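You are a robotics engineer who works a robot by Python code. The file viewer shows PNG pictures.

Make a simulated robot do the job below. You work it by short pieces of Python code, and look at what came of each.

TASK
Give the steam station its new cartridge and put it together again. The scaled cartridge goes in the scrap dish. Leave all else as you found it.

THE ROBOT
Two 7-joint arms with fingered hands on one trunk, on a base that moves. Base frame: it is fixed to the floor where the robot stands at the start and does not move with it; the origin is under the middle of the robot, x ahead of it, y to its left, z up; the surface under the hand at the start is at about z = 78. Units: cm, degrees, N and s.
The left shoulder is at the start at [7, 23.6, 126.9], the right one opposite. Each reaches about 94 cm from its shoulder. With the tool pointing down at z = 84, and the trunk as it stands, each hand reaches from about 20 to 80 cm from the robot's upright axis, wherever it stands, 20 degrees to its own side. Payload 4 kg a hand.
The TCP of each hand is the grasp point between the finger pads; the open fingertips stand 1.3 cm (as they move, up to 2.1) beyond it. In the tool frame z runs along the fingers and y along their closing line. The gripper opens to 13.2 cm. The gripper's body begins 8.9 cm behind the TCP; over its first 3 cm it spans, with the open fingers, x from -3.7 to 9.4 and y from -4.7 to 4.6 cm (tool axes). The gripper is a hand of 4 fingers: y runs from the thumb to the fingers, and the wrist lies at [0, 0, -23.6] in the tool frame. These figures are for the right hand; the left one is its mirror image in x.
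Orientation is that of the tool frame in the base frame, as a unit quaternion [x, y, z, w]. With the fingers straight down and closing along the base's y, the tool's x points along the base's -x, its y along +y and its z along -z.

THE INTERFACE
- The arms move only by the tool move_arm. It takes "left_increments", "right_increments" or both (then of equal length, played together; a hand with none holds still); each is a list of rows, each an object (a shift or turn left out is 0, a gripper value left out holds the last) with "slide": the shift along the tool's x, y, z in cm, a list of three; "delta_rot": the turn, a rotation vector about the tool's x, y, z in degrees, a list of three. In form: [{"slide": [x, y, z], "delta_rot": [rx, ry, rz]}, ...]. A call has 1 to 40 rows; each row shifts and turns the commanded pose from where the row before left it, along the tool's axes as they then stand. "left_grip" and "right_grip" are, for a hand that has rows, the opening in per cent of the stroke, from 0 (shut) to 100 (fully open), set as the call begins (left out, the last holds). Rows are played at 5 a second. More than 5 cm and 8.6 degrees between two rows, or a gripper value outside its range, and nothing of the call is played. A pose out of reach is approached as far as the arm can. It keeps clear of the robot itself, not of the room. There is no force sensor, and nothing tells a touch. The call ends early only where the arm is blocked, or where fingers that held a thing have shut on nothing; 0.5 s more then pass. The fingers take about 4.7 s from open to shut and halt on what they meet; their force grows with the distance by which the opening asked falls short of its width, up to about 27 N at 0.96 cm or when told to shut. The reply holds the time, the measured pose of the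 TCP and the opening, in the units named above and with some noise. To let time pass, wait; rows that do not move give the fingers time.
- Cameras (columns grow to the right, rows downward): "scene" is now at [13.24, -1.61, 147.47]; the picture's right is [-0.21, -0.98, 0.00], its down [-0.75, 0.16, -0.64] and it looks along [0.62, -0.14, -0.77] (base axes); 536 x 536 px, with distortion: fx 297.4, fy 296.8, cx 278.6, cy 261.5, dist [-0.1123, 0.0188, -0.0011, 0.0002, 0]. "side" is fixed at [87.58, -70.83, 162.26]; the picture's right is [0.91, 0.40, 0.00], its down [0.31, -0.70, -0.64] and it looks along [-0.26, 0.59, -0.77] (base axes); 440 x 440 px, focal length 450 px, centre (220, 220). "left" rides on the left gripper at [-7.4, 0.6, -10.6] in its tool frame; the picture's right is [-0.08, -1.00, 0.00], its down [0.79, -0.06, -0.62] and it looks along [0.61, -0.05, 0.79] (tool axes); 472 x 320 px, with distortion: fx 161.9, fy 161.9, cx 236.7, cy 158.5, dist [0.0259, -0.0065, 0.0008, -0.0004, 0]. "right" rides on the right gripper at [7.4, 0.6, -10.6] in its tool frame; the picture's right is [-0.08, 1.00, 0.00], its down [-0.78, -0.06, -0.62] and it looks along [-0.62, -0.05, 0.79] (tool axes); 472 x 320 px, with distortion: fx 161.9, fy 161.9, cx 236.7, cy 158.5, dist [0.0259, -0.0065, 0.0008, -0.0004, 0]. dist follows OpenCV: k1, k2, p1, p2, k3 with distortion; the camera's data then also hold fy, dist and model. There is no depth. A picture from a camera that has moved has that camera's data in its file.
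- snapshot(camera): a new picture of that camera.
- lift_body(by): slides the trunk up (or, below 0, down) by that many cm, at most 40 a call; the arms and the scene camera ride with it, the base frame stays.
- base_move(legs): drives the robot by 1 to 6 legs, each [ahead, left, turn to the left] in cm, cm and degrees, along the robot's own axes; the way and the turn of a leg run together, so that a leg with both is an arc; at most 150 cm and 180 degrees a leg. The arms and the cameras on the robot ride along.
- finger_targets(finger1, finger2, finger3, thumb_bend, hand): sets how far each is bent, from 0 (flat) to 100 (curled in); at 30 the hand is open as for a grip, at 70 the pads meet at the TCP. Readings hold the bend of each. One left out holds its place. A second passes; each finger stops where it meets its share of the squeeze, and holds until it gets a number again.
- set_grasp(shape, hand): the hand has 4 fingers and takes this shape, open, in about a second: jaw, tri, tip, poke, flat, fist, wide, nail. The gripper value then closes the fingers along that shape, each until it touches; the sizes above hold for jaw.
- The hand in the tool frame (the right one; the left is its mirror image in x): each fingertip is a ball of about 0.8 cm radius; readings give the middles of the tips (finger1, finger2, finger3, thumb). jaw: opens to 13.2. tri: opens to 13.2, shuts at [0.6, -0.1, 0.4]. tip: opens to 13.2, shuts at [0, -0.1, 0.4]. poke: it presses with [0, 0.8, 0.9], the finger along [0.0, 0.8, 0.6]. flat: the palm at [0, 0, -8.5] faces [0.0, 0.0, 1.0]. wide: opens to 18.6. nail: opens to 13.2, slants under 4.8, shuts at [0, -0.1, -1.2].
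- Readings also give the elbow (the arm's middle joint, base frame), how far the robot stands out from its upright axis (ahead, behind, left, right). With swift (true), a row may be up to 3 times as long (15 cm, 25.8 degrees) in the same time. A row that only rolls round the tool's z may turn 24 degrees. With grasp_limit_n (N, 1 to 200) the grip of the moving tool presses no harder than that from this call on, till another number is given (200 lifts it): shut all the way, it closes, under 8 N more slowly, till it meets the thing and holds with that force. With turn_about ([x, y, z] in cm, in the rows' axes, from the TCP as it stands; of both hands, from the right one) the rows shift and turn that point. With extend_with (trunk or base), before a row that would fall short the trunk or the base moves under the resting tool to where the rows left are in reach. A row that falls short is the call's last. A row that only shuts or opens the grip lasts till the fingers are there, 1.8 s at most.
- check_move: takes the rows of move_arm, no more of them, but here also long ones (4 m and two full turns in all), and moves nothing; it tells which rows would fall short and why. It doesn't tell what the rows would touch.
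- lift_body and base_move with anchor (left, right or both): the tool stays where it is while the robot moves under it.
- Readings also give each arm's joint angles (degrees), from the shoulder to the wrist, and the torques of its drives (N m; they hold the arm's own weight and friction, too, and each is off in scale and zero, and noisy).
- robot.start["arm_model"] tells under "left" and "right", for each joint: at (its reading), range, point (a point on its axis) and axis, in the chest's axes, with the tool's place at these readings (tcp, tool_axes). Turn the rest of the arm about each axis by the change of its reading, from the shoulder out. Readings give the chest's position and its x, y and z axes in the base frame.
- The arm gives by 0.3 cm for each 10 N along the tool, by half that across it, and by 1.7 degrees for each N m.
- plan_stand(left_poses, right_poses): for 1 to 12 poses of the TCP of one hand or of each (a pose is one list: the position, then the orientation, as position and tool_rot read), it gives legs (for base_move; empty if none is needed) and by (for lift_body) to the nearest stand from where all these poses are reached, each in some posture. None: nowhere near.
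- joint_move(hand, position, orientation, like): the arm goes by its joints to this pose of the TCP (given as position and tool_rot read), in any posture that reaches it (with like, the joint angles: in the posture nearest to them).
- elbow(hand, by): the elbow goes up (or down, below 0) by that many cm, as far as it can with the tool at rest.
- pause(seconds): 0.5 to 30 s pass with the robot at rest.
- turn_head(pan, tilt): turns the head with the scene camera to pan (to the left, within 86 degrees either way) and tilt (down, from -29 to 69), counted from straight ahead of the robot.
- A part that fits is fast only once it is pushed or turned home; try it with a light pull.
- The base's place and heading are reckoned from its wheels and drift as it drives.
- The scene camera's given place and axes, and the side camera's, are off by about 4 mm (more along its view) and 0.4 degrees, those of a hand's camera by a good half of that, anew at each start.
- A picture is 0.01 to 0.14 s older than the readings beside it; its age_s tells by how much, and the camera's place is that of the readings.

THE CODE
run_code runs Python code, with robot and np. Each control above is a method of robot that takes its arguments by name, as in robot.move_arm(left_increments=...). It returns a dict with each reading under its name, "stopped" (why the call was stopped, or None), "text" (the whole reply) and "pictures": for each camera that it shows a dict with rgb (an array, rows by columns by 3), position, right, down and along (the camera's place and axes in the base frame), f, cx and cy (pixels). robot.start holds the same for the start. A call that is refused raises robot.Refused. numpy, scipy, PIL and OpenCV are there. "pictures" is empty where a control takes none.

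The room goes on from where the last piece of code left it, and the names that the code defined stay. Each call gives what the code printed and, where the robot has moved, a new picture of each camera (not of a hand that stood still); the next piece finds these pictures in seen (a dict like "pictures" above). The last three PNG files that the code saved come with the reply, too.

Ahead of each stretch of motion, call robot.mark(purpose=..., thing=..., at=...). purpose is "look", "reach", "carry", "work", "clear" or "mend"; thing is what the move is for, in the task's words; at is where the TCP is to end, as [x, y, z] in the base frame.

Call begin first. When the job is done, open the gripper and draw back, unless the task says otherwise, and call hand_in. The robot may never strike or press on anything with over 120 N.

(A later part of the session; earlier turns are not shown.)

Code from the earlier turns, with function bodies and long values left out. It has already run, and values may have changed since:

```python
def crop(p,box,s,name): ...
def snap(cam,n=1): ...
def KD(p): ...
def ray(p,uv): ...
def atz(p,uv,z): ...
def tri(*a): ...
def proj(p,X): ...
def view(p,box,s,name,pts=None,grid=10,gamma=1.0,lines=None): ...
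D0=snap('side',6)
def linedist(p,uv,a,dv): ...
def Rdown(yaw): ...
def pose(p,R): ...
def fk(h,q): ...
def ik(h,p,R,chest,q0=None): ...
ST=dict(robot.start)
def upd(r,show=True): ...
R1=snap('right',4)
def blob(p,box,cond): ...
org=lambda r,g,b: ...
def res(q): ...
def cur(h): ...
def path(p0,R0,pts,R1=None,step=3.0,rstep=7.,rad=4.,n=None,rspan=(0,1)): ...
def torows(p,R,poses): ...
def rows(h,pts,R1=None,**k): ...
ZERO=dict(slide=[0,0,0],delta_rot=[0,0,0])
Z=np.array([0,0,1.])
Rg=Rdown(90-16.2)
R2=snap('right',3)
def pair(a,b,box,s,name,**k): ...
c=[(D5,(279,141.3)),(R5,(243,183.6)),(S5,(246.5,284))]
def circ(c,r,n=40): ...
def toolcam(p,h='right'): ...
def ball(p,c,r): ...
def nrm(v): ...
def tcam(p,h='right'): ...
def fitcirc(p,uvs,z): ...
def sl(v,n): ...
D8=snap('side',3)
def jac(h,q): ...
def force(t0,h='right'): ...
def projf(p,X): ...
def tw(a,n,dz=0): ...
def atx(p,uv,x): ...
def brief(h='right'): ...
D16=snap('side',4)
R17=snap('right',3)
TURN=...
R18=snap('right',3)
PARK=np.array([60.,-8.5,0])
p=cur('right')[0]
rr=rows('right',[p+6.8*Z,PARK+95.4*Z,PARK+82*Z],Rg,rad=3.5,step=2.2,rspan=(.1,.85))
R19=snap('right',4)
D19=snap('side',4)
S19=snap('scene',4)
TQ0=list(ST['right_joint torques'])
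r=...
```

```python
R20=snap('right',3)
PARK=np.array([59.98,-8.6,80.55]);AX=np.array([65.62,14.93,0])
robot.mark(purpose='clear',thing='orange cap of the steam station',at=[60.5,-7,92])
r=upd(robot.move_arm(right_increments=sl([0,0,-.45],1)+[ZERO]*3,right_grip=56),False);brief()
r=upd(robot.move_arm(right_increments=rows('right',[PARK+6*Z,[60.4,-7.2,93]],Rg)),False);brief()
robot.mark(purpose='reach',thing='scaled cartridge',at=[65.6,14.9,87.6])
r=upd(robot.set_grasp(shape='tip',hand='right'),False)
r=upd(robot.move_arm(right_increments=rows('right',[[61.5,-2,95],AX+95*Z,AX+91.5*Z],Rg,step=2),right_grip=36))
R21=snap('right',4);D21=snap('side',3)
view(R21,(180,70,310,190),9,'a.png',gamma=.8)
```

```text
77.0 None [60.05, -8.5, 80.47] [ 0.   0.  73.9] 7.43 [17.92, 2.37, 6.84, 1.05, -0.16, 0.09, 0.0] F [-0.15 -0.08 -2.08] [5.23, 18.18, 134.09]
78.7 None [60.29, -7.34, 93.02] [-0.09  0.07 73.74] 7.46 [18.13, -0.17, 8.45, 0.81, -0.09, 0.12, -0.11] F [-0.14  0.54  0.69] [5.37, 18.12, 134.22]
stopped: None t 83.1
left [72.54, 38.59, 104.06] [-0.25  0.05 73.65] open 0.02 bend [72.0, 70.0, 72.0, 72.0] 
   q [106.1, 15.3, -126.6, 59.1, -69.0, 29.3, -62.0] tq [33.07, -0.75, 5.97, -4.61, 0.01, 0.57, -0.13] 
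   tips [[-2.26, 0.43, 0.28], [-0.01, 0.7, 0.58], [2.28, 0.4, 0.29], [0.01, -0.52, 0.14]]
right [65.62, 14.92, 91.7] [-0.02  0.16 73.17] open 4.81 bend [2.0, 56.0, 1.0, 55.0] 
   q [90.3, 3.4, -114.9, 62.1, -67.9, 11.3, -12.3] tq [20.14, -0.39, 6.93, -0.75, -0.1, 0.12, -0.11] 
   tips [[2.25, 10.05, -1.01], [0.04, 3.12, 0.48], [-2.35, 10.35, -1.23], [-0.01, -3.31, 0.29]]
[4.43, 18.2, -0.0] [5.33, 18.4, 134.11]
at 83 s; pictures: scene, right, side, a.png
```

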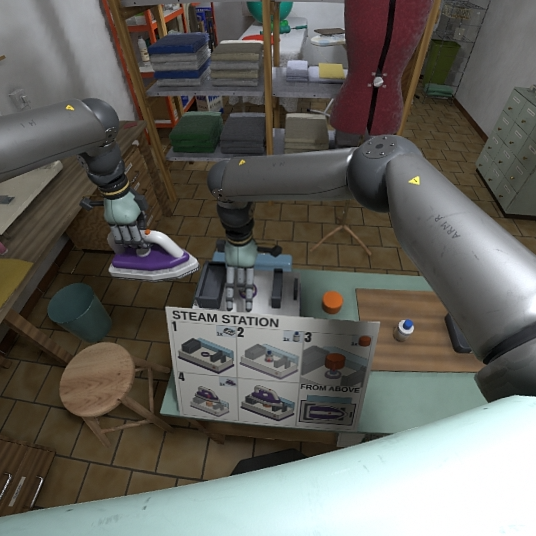

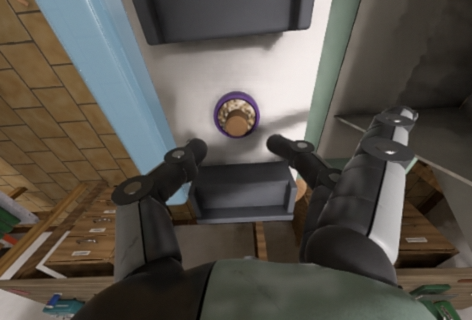

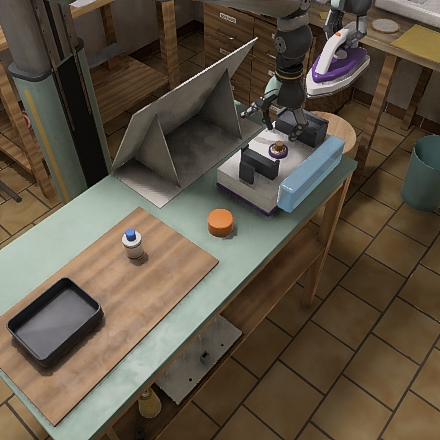

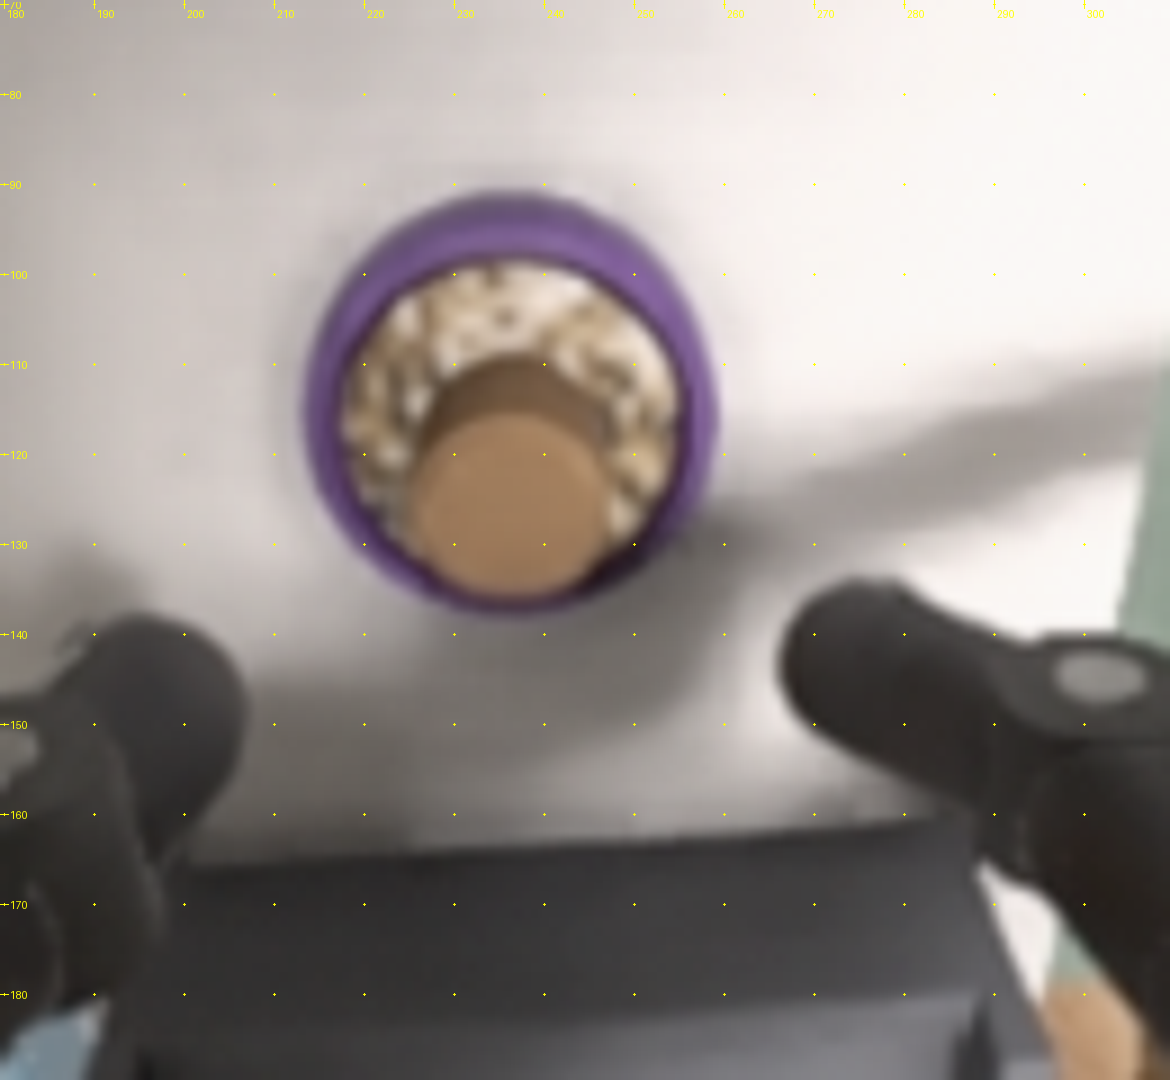

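```python
def box4(l,r,t,b): 
    a=np.linspace(0,2*np.pi,16,endpoint=False);return list(zip((l+r)/2+(r-l)/2*np.cos(a),(t+b)/2+(b-t)/2*np.sin(a)))
T=tcam(R21)
for z in(3.4,3.7,4.0,4.3): print('cap R6/R7',z,fitcirc(T,box4(209,269.8,90.5,146.7),z),fitcirc(T,box4(193.8,276.3,116,183.8),z-5.4))
for z in(-1.6,-1.3,-1.): print('cap R17',z,fitcirc(T,box4(197,277.7,116.5,183.5),z))
for z in(3.2,3.6,4.0,4.4): print('knob',z,fitcirc(T,box4(225.3,247.6,115.3,135.8),z))
for z in(5.4,5.8,6.2,6.6): print('shoulder',z,fitcirc(T,[(217.6,116.5),(255,116),(236.3,98.5),(223,103.7),(249.5,103.7),(221.5,127),(251,127)],z),'ring',fitcirc(T,[(213.3,116),(259.5,116),(236,138.3),(219.5,131),(253,131)],z))
```

```text
cap R6/R7 3.4 (array([0.72, 0.31, 2.8 ]), 0.014) (array([ 0.91, -0.02,  2.73]), 0.017)
cap R6/R7 3.7 (array([0.57, 0.31, 2.86]), 0.014) (array([ 0.68, -0.04,  2.83]), 0.018)
cap R6/R7 4.0 (array([0.43, 0.3 , 2.92]), 0.014) (array([ 0.46, -0.07,  2.92]), 0.018)
cap R6/R7 4.3 (array([0.29, 0.3 , 2.98]), 0.015) (array([ 0.23, -0.09,  3.02]), 0.019)
cap R17 -1.6 (array([0.6 , 0.11, 2.81]), 0.026)
cap R17 -1.3 (array([0.37, 0.09, 2.91]), 0.027)
cap R17 -1.0 (array([0.15, 0.07, 3.  ]), 0.028)
knob 3.2 (array([0.42, 0.02, 1.05]), 0.003)
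knob 3.6 (array([ 0.22, -0.  ,  1.08]), 0.003)
knob 4.0 (array([ 0.01, -0.02,  1.11]), 0.003)
knob 4.4 (array([-0.19, -0.03,  1.14]), 0.003)
shoulder 5.4 (array([ 0.29, -0.02,  1.95]), 0.004) ring (array([ 0.2 , -0.02,  2.41]), 0.021)
shoulder 5.8 (array([ 0.11, -0.03,  2.  ]), 0.004) ring (array([ 0.02, -0.04,  2.47]), 0.021)
shoulder 6.2 (array([-0.06, -0.05,  2.05]), 0.004) ring (array([-0.16, -0.05,  2.53]), 0.022)
shoulder 6.6 (array([-0.24, -0.06,  2.1 ]), 0.004) ring (array([-0.34, -0.07,  2.59]), 0.022)
at 83 s; pictures: none, as the robot has not moved
```

```python
r=upd(robot.move_arm(right_increments=sl([0,0,3.1],2)+sl([0,0,1.0],1)),False);brief()
R22=snap('right',3)
r=upd(robot.move_arm(right_increments=[ZERO],right_grip=0,grasp_limit_n=18),False);brief();print(ST['right_fingertips'])
R23=snap('right',3);WELL=cur('right');TQ0=list(ST['right_joint torques'])
robot.mark(purpose='work',thing='scaled cartridge',at=[65.6,14.9,88.6])
r=upd(robot.move_arm(right_increments=sl([0,0,-1.0],2)),False);brief()
R24=snap('right',3)
pair(R22,R23,(190,90,285,180),8,'a.png');view(R24,(190,90,285,180),8,'b.png')
```

```text
84.7 None [65.63, 14.81, 87.45] [-0.02  0.16 73.17] 4.81 [20.95, 0.25, 6.62, -0.16, -0.15, 0.12, -0.08] F [ 0.06 -0.26  2.22] [5.32, 18.4, 134.11]
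87.0 None [65.6, 14.84, 87.41] [ 0.04  0.25 73.17] 1.95 [21.55, -0.1, 6.51, -1.0, -0.15, -0.07, -0.08] F [ 0.83 -0.67  2.84] [5.32, 18.41, 134.1]
[[2.31, 8.92, -0.05], [-0.03, 1.58, 0.55], [-2.26, 9.23, -0.5], [0.01, -1.84, 0.36]]
87.8 None [65.79, 14.85, 88.35] [-0.09  0.07 73.17] 1.93 [21.21, 0.28, 6.5, -1.08, -0.33, -0.09, -0.11] F [-0.24 -0.51  0.03] [5.31, 18.4, 134.1]
at 88 s; pictures: scene, right, side, a.png, b.png
```

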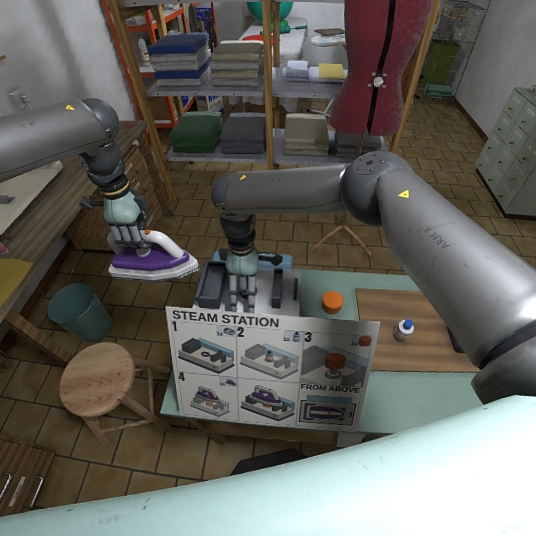

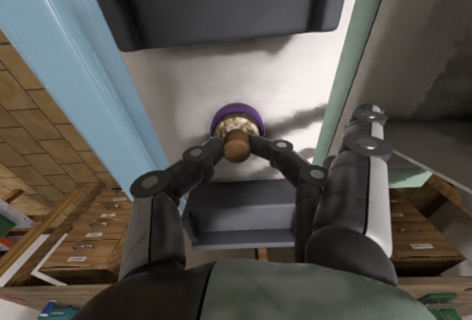

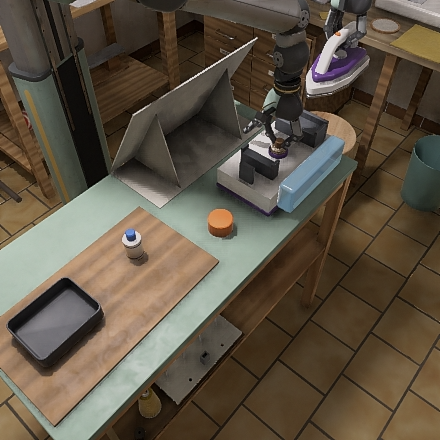

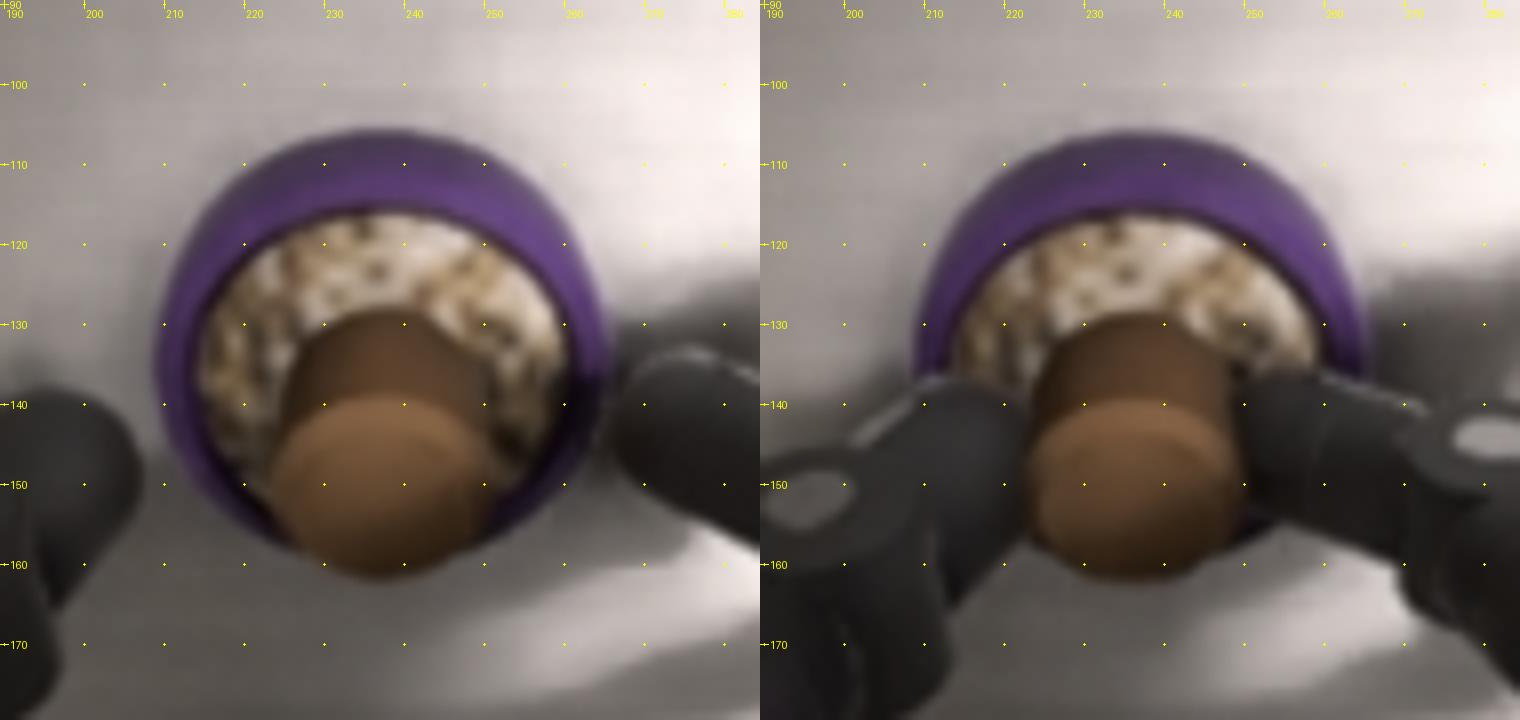

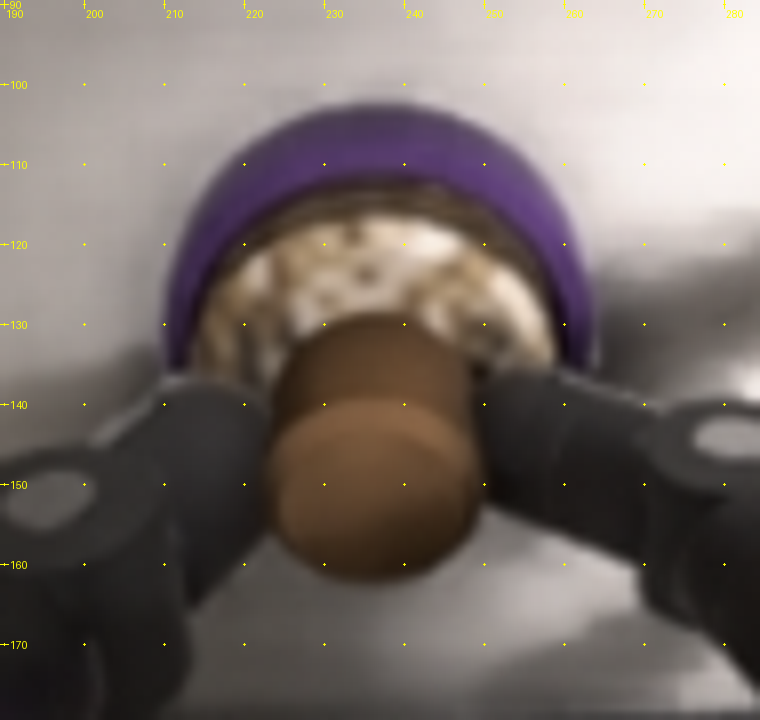

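```python
DISH=np.array([41,-45.3,0])
robot.mark(purpose='carry',thing='scaled cartridge',at=[41,-45.3,86.6])
r=upd(robot.move_arm(right_increments=sl([0,0,-6],4)),False);brief()
R25=snap('right',4);D25=snap('side',4);S25=snap('scene',3);L25=snap('left',2);OUT=cur('right')
assert r['stopped'] is None and ST['right_opening']>1.6
p=cur('right')[0]
r=upd(robot.move_arm(right_increments=rows('right',[[p[0],p[1],100.3],[57.5,-14,100.3],DISH+96*Z,DISH+88*Z],Rg,step=3,rad=4)),False);brief()
R26=snap('right',3);D26=snap('side',3)
view(R25,(190,80,285,180),9,'a.png');view(D25,(245,105,315,175),12,'b.png',gamma=.7);view(D26,(0,250,120,370),7,'c.png',gamma=.7)
```

```text
89.1 None [65.82, 14.99, 94.52] [-0.02  0.16 73.17] 1.93 [20.82, 0.34, 6.79, -0.75, -0.29, 0.21, -0.17] F [-1.18  0.11  0.15] [5.32, 18.4, 134.1]
95.5 None [41.3, -45.35, 87.73] [ 0.09 -0.07 73.74] 1.93 [7.93, -4.42, 7.98, 0.44, -0.21, 0.03, 0.04] F [ 0.32  1.21 -9.66] [5.21, 18.15, 133.88]
at 96 s; pictures: scene, right, side, a.png, b.png, c.png
```

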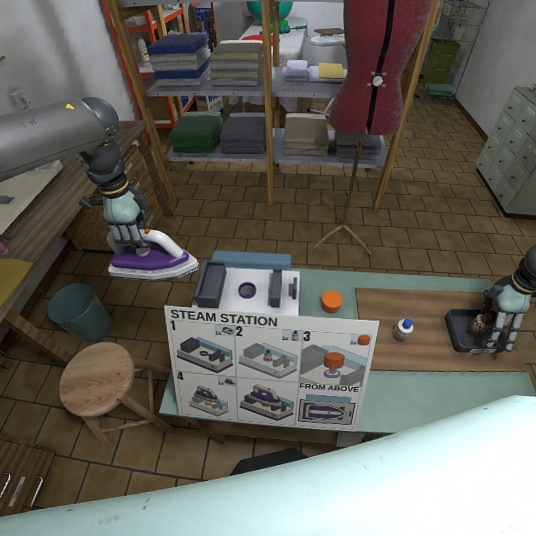

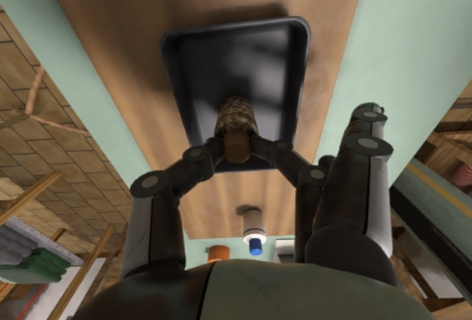

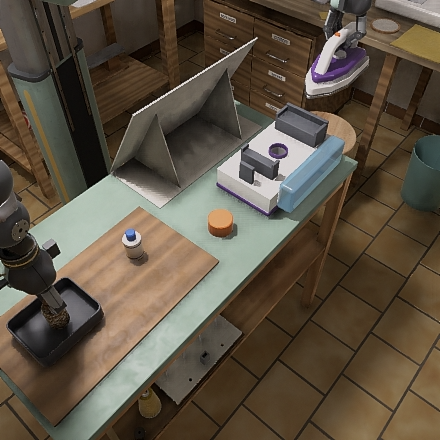

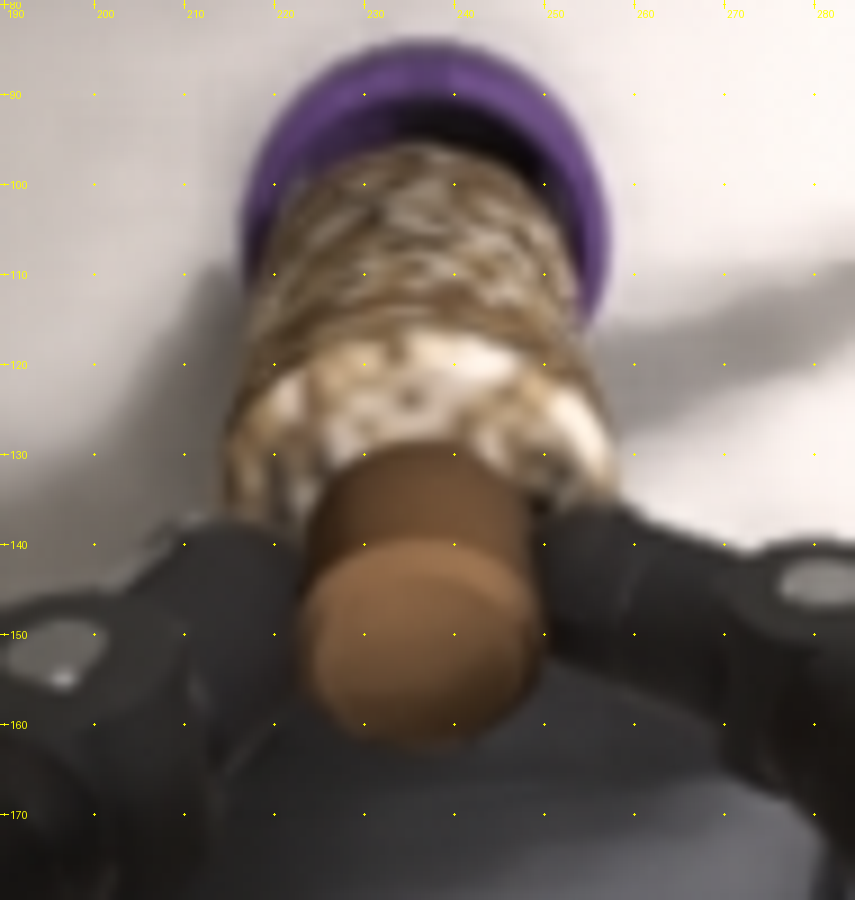

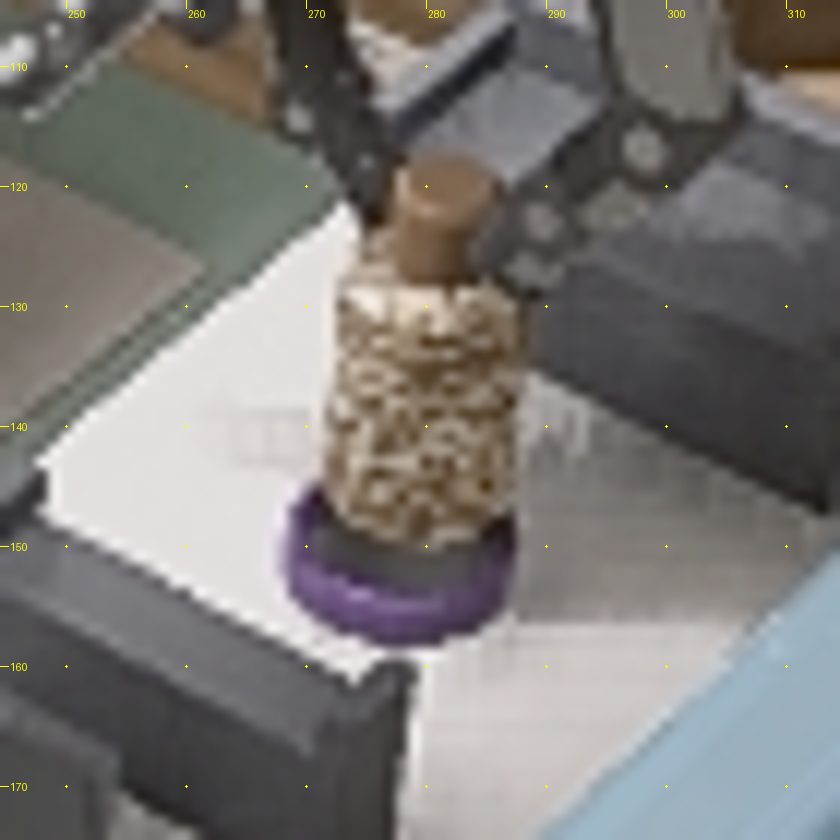

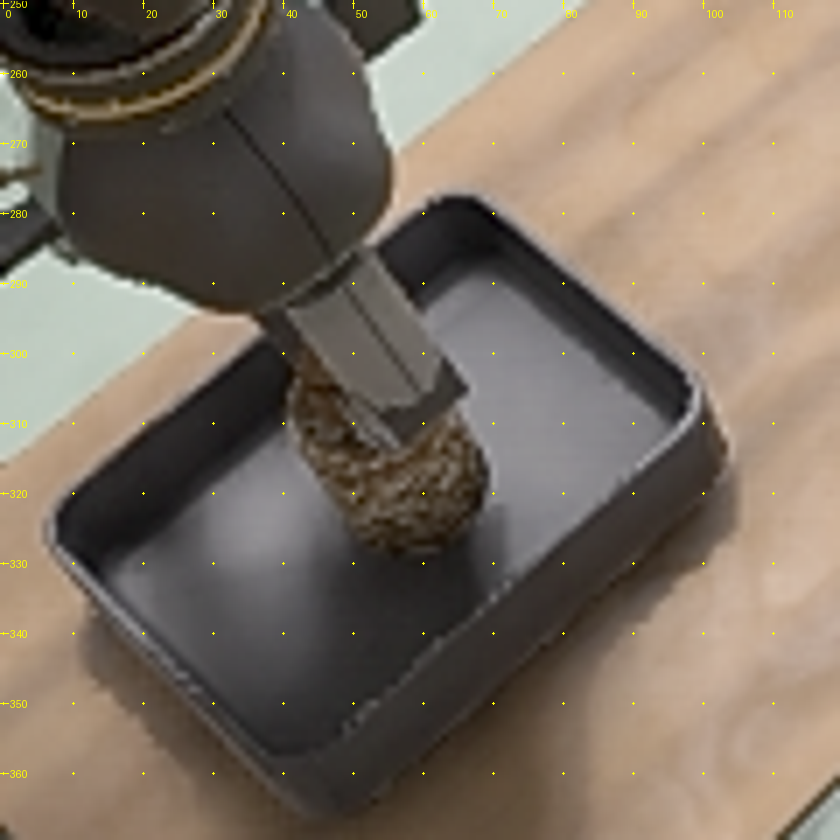

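```python
TQ0=list(ST['right_joint torques'])
for dz,n in[(.9,2),(.3,1),(.3,1),(.3,1)]:
    r=upd(robot.move_arm(right_increments=sl([0,0,dz],n)),False);brief()
    if force(TQ0)[0][2]<-4: break
R27=snap('right',3)
pair(R26,R27,(190,80,285,270),5,'a.png',gamma=.7)
```

```text
96.3 None [41.14, -45.38, 86.82] [ 0.    0.   73.74] 1.93 [8.6, -2.5, 7.48, 0.54, -0.23, 0.04, -0.05] F [-0.18 -0.07 -0.7 ] [5.23, 18.14, 133.88]
96.8 None [41.25, -45.42, 86.65] [ 0.09 -0.07 73.74] 1.93 [7.61, -2.45, 6.67, 0.09, -0.11, 0.13, -0.02] F [ 0.19 -0.02 -4.26] [5.19, 18.16, 133.89]
at 97 s; pictures: scene, right, side, a.png
```

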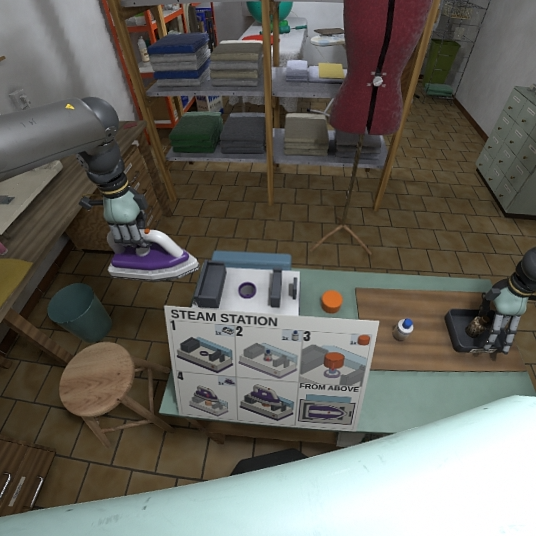

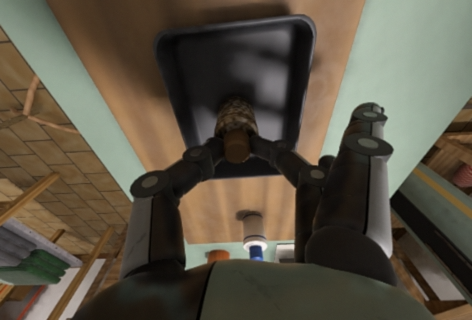

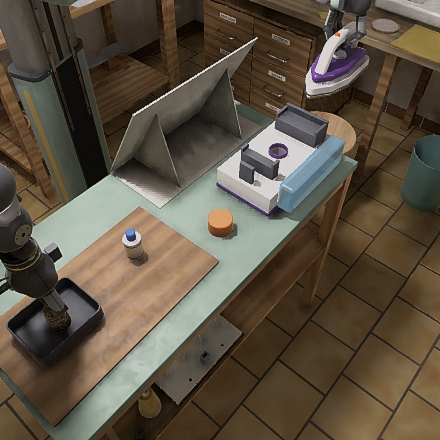

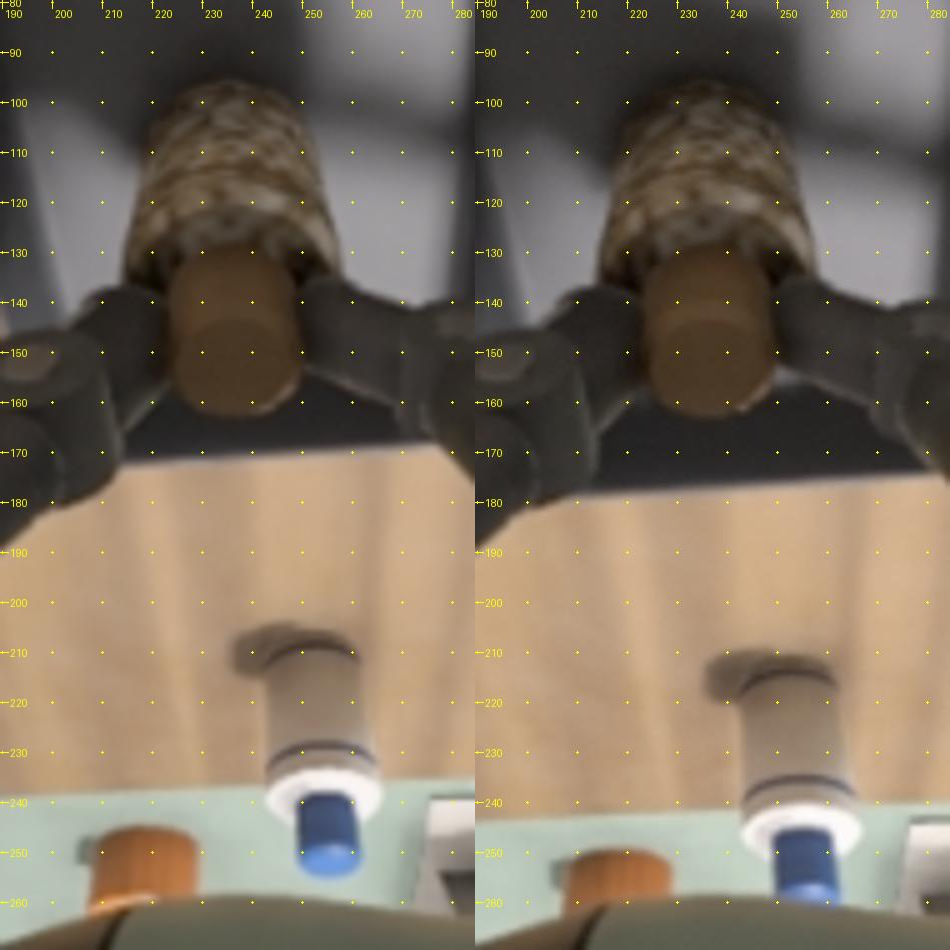

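```python
nw=tri((R26,(255.5,251.7)),(D0,(129.4,231.4)),(R1,(180,11)));print(nw)
NEW=np.array([45.75,-24.1,0])
robot.mark(purpose='clear',thing='scaled cartridge',at=[41.2,-45.4,91])
r=upd(robot.move_arm(right_increments=[ZERO],right_grip=36),False);brief()
robot.mark(purpose='reach',thing='new cartridge',at=[45.75,-24.1,86.5])
p=cur('right')[0]
r=upd(robot.move_arm(right_increments=rows('right',[[p[0],p[1],91.5],NEW+90.6*Z],Rg,step=2.5,rad=2.2)));brief()
R28=snap('right',4)
pair(R21,R28,(200,80,280,150),9,'a.png',grid=5)
```

```text
(array([ 45.67, -24.25,  86.66]), [0.28, 0.32, 0.18])
98.4 None [41.16, -45.44, 86.45] [ 0.09 -0.07 73.74] 4.93 [8.65, -2.43, 7.33, 0.17, -0.22, 0.14, -0.05] F [-0.18  0.11 -0.87] [5.21, 18.16, 133.88]
stopped: None t 101.3
left [72.38, 38.4, 104.05] [-0.16 -0.02 73.65] open 0.02 bend [72.0, 70.0, 72.0, 73.0] 
   q [106.2, 15.1, -126.8, 58.7, -69.2, 29.7, -62.3] tq [33.41, -1.61, 6.73, -4.83, 0.16, 0.53, -0.18] 
   tips [[-2.26, 0.43, 0.28], [-0.01, 0.7, 0.58], [2.28, 0.4, 0.29], [0.07, -0.58, 0.22]]
right [45.77, -24.33, 90.69] [ 0.09 -0.07 74.15] open 4.93 bend [1.0, 55.0, 2.0, 55.0] 
   q [95.4, 75.2, -118.9, 111.4, -67.1, -7.2, -39.6] tq [10.89, -0.5, 7.81, 1.07, -0.11, 0.2, -0.08] 
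   tips [[2.34, 10.23, -1.22], [0.02, 3.22, 0.52], [-2.33, 10.2, -1.29], [-0.01, -3.32, 0.33]]
[4.43, 18.2, -0.0] [5.17, 18.03, 133.93]
101.3 None [45.77, -24.33, 90.69] [ 0.09 -0.07 74.15] 4.93 [10.89, -0.5, 7.81, 1.07, -0.11, 0.2, -0.08] F [-0.37  0.45  2.91] [5.17, 18.03, 133.93]
at 101 s; pictures: scene, right, side, a.png
```

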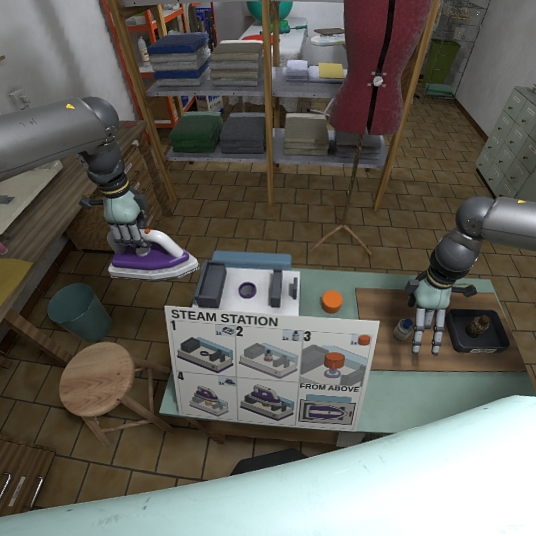

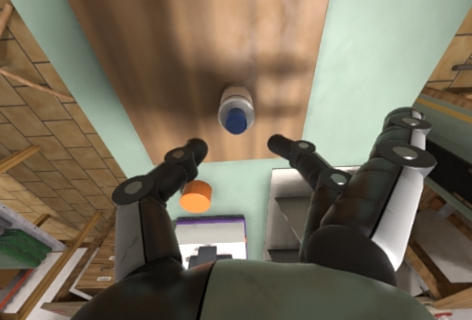

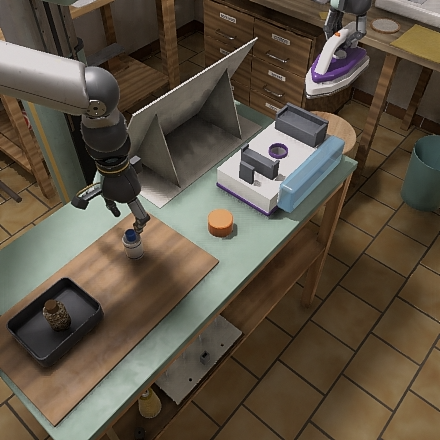

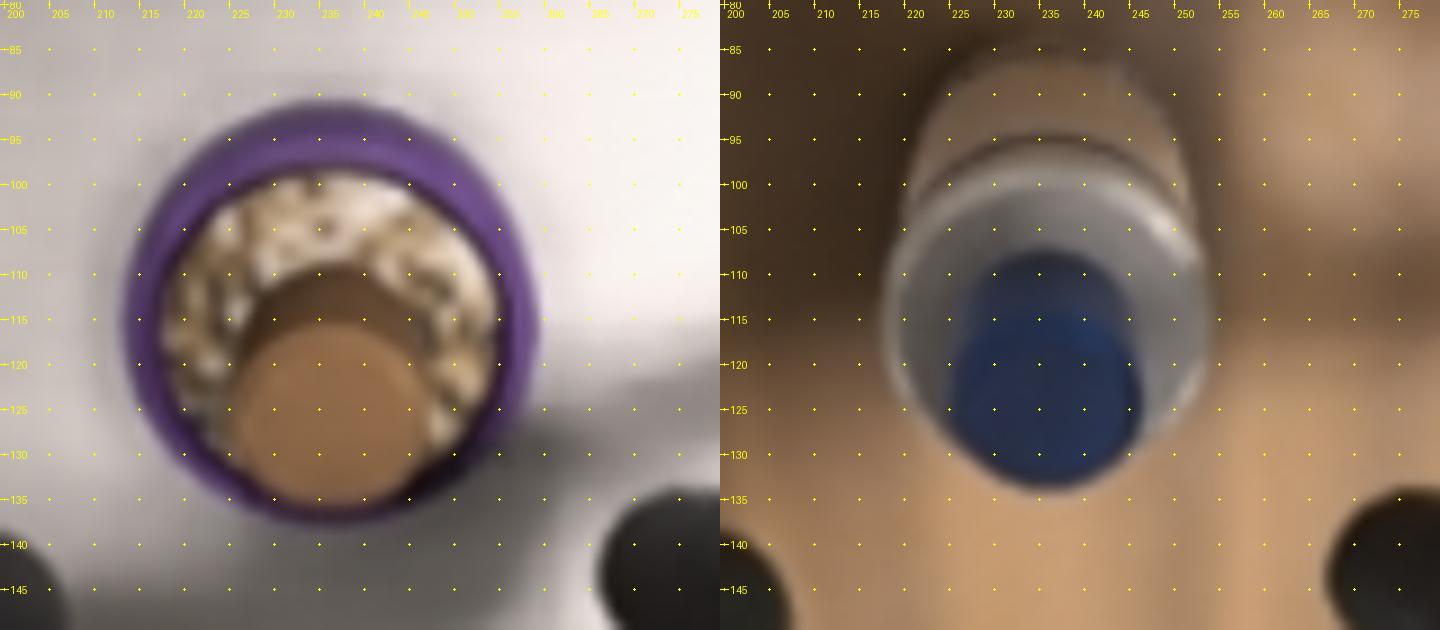

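```python
r=upd(robot.move_arm(right_increments=sl([.08,-.02,3.2],2)+sl([0,0,1.0],1)),False);brief()
R29=snap('right',3)
r=upd(robot.move_arm(right_increments=[ZERO],right_grip=0,grasp_limit_n=18),False);brief();print(ST['right_fingertips'])
R30=snap('right',3)
pair(R22,R29,(190,85,285,175),8,'a.png',gamma=.7);pair(R25,R30,(190,85,285,175),8,'b.png',gamma=.7)
```

```text
102.4 None [45.72, -24.09, 86.53] [ 0.09 -0.07 74.15] 4.93 [10.99, 0.53, 7.73, 1.98, -0.17, 0.02, 0.0] F [-0.43 -0.02  3.89] [5.18, 18.03, 133.93]
104.7 None [45.69, -24.13, 86.48] [ 0.09 -0.07 74.15] 1.76 [11.51, 0.78, 7.59, 1.73, -0.21, 0.06, -0.02] F [-0.57 -0.1   4.32] [5.2, 18.03, 133.93]
[[2.34, 9.26, -0.37], [-0.01, 1.58, 0.52], [-2.27, 9.32, -0.52], [0.0, -1.73, 0.33]]
at 105 s; pictures: scene, right, side, a.png, b.png
```

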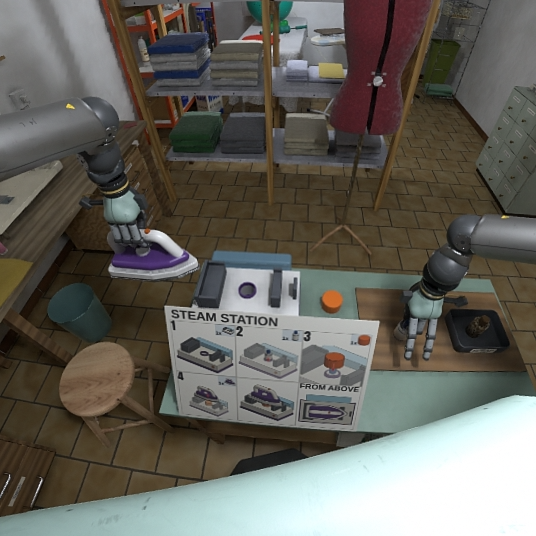

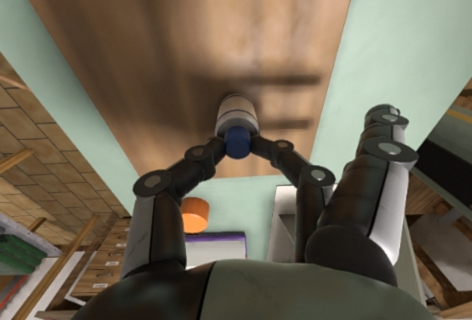

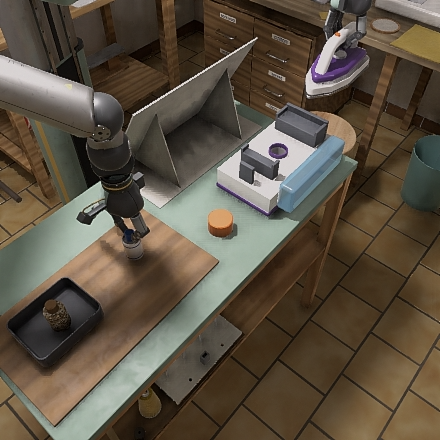

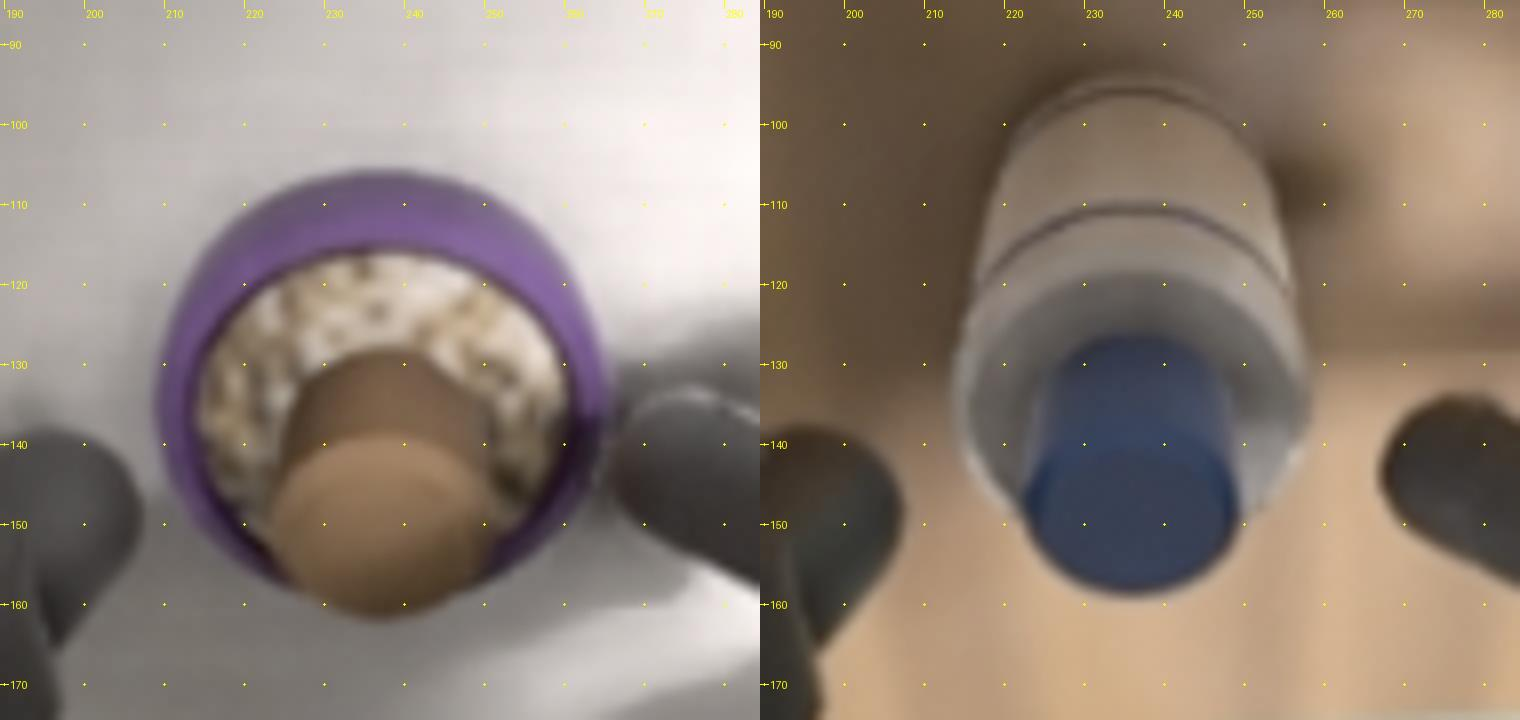

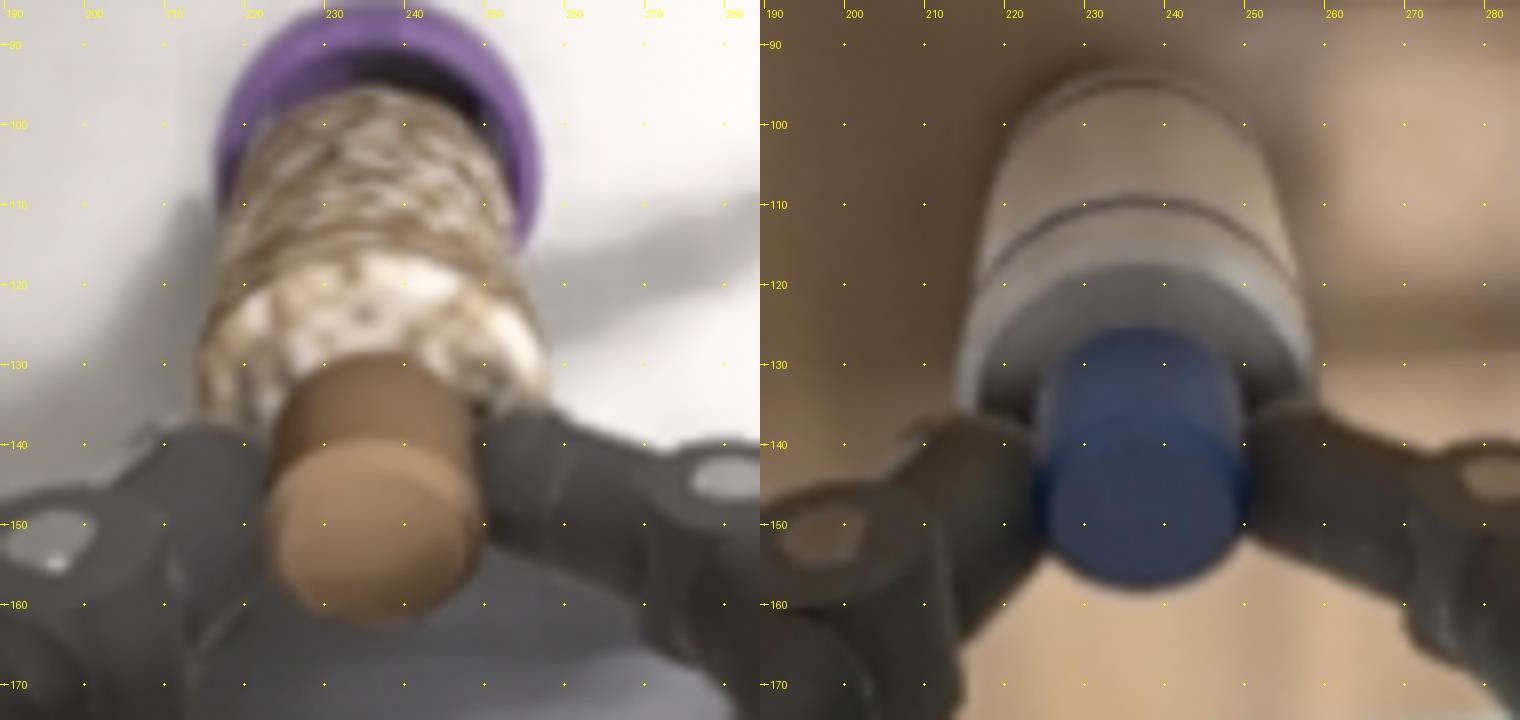

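```python
blue=lambda r,g,b:(b>r+12)&(b>g+6)
b0=blob(R30,(215,115,260,170),blue)
robot.mark(purpose='carry',thing='new cartridge',at=[65.7,15.1,87.5])
r=upd(robot.move_arm(right_increments=sl([0,0,-2],2)),False);brief()
R31=snap('right',2);b1=blob(R31,(215,115,260,170),blue);print(b0,b1)
if np.linalg.norm(np.array(b0)-b1)<1.5:
    p=cur('right')[0];t=np.array([65.72,15.08,0])
    r=upd(robot.move_arm(right_increments=rows('right',[[p[0]+.5,p[1]+.3,92],[57.5,-13,100.3],t+100.5*Z,t+94.5*Z],Rg,step=2.5,rad=3)),False);brief()
    R32=snap('right',4);D32=snap('side',4);S32=snap('scene',3)
    pair(R25,R32,(195,78,280,170),9,'a.png',gamma=.8,grid=5);pair(D25,D32,(258,110,302,165),16,'b.png',gamma=.8,grid=5)
else: pair(R30,R31,(190,85,285,175),8,'b.png',gamma=.7)
```

```text
105.5 None [45.64, -24.18, 88.53] [ 0.02 -0.16 74.15] 1.76 [11.02, -0.53, 7.68, 1.36, -0.21, 0.14, -0.09] F [-0.59  0.16  3.54] [5.17, 18.04, 133.93]
(np.float64(237.23225806451612), np.float64(141.85645161290321)) (np.float64(237.37541528239203), np.float64(142.00498338870432))
111.3 None [65.9, 15.05, 94.51] [-0.32 -0.05 73.65] 1.76 [21.15, 1.33, 7.33, -0.45, -0.26, 0.05, 0.07] F [ 0.63 -1.85 15.31] [5.26, 18.4, 134.01]
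at 111 s; pictures: scene, right, side, a.png, b.png
```

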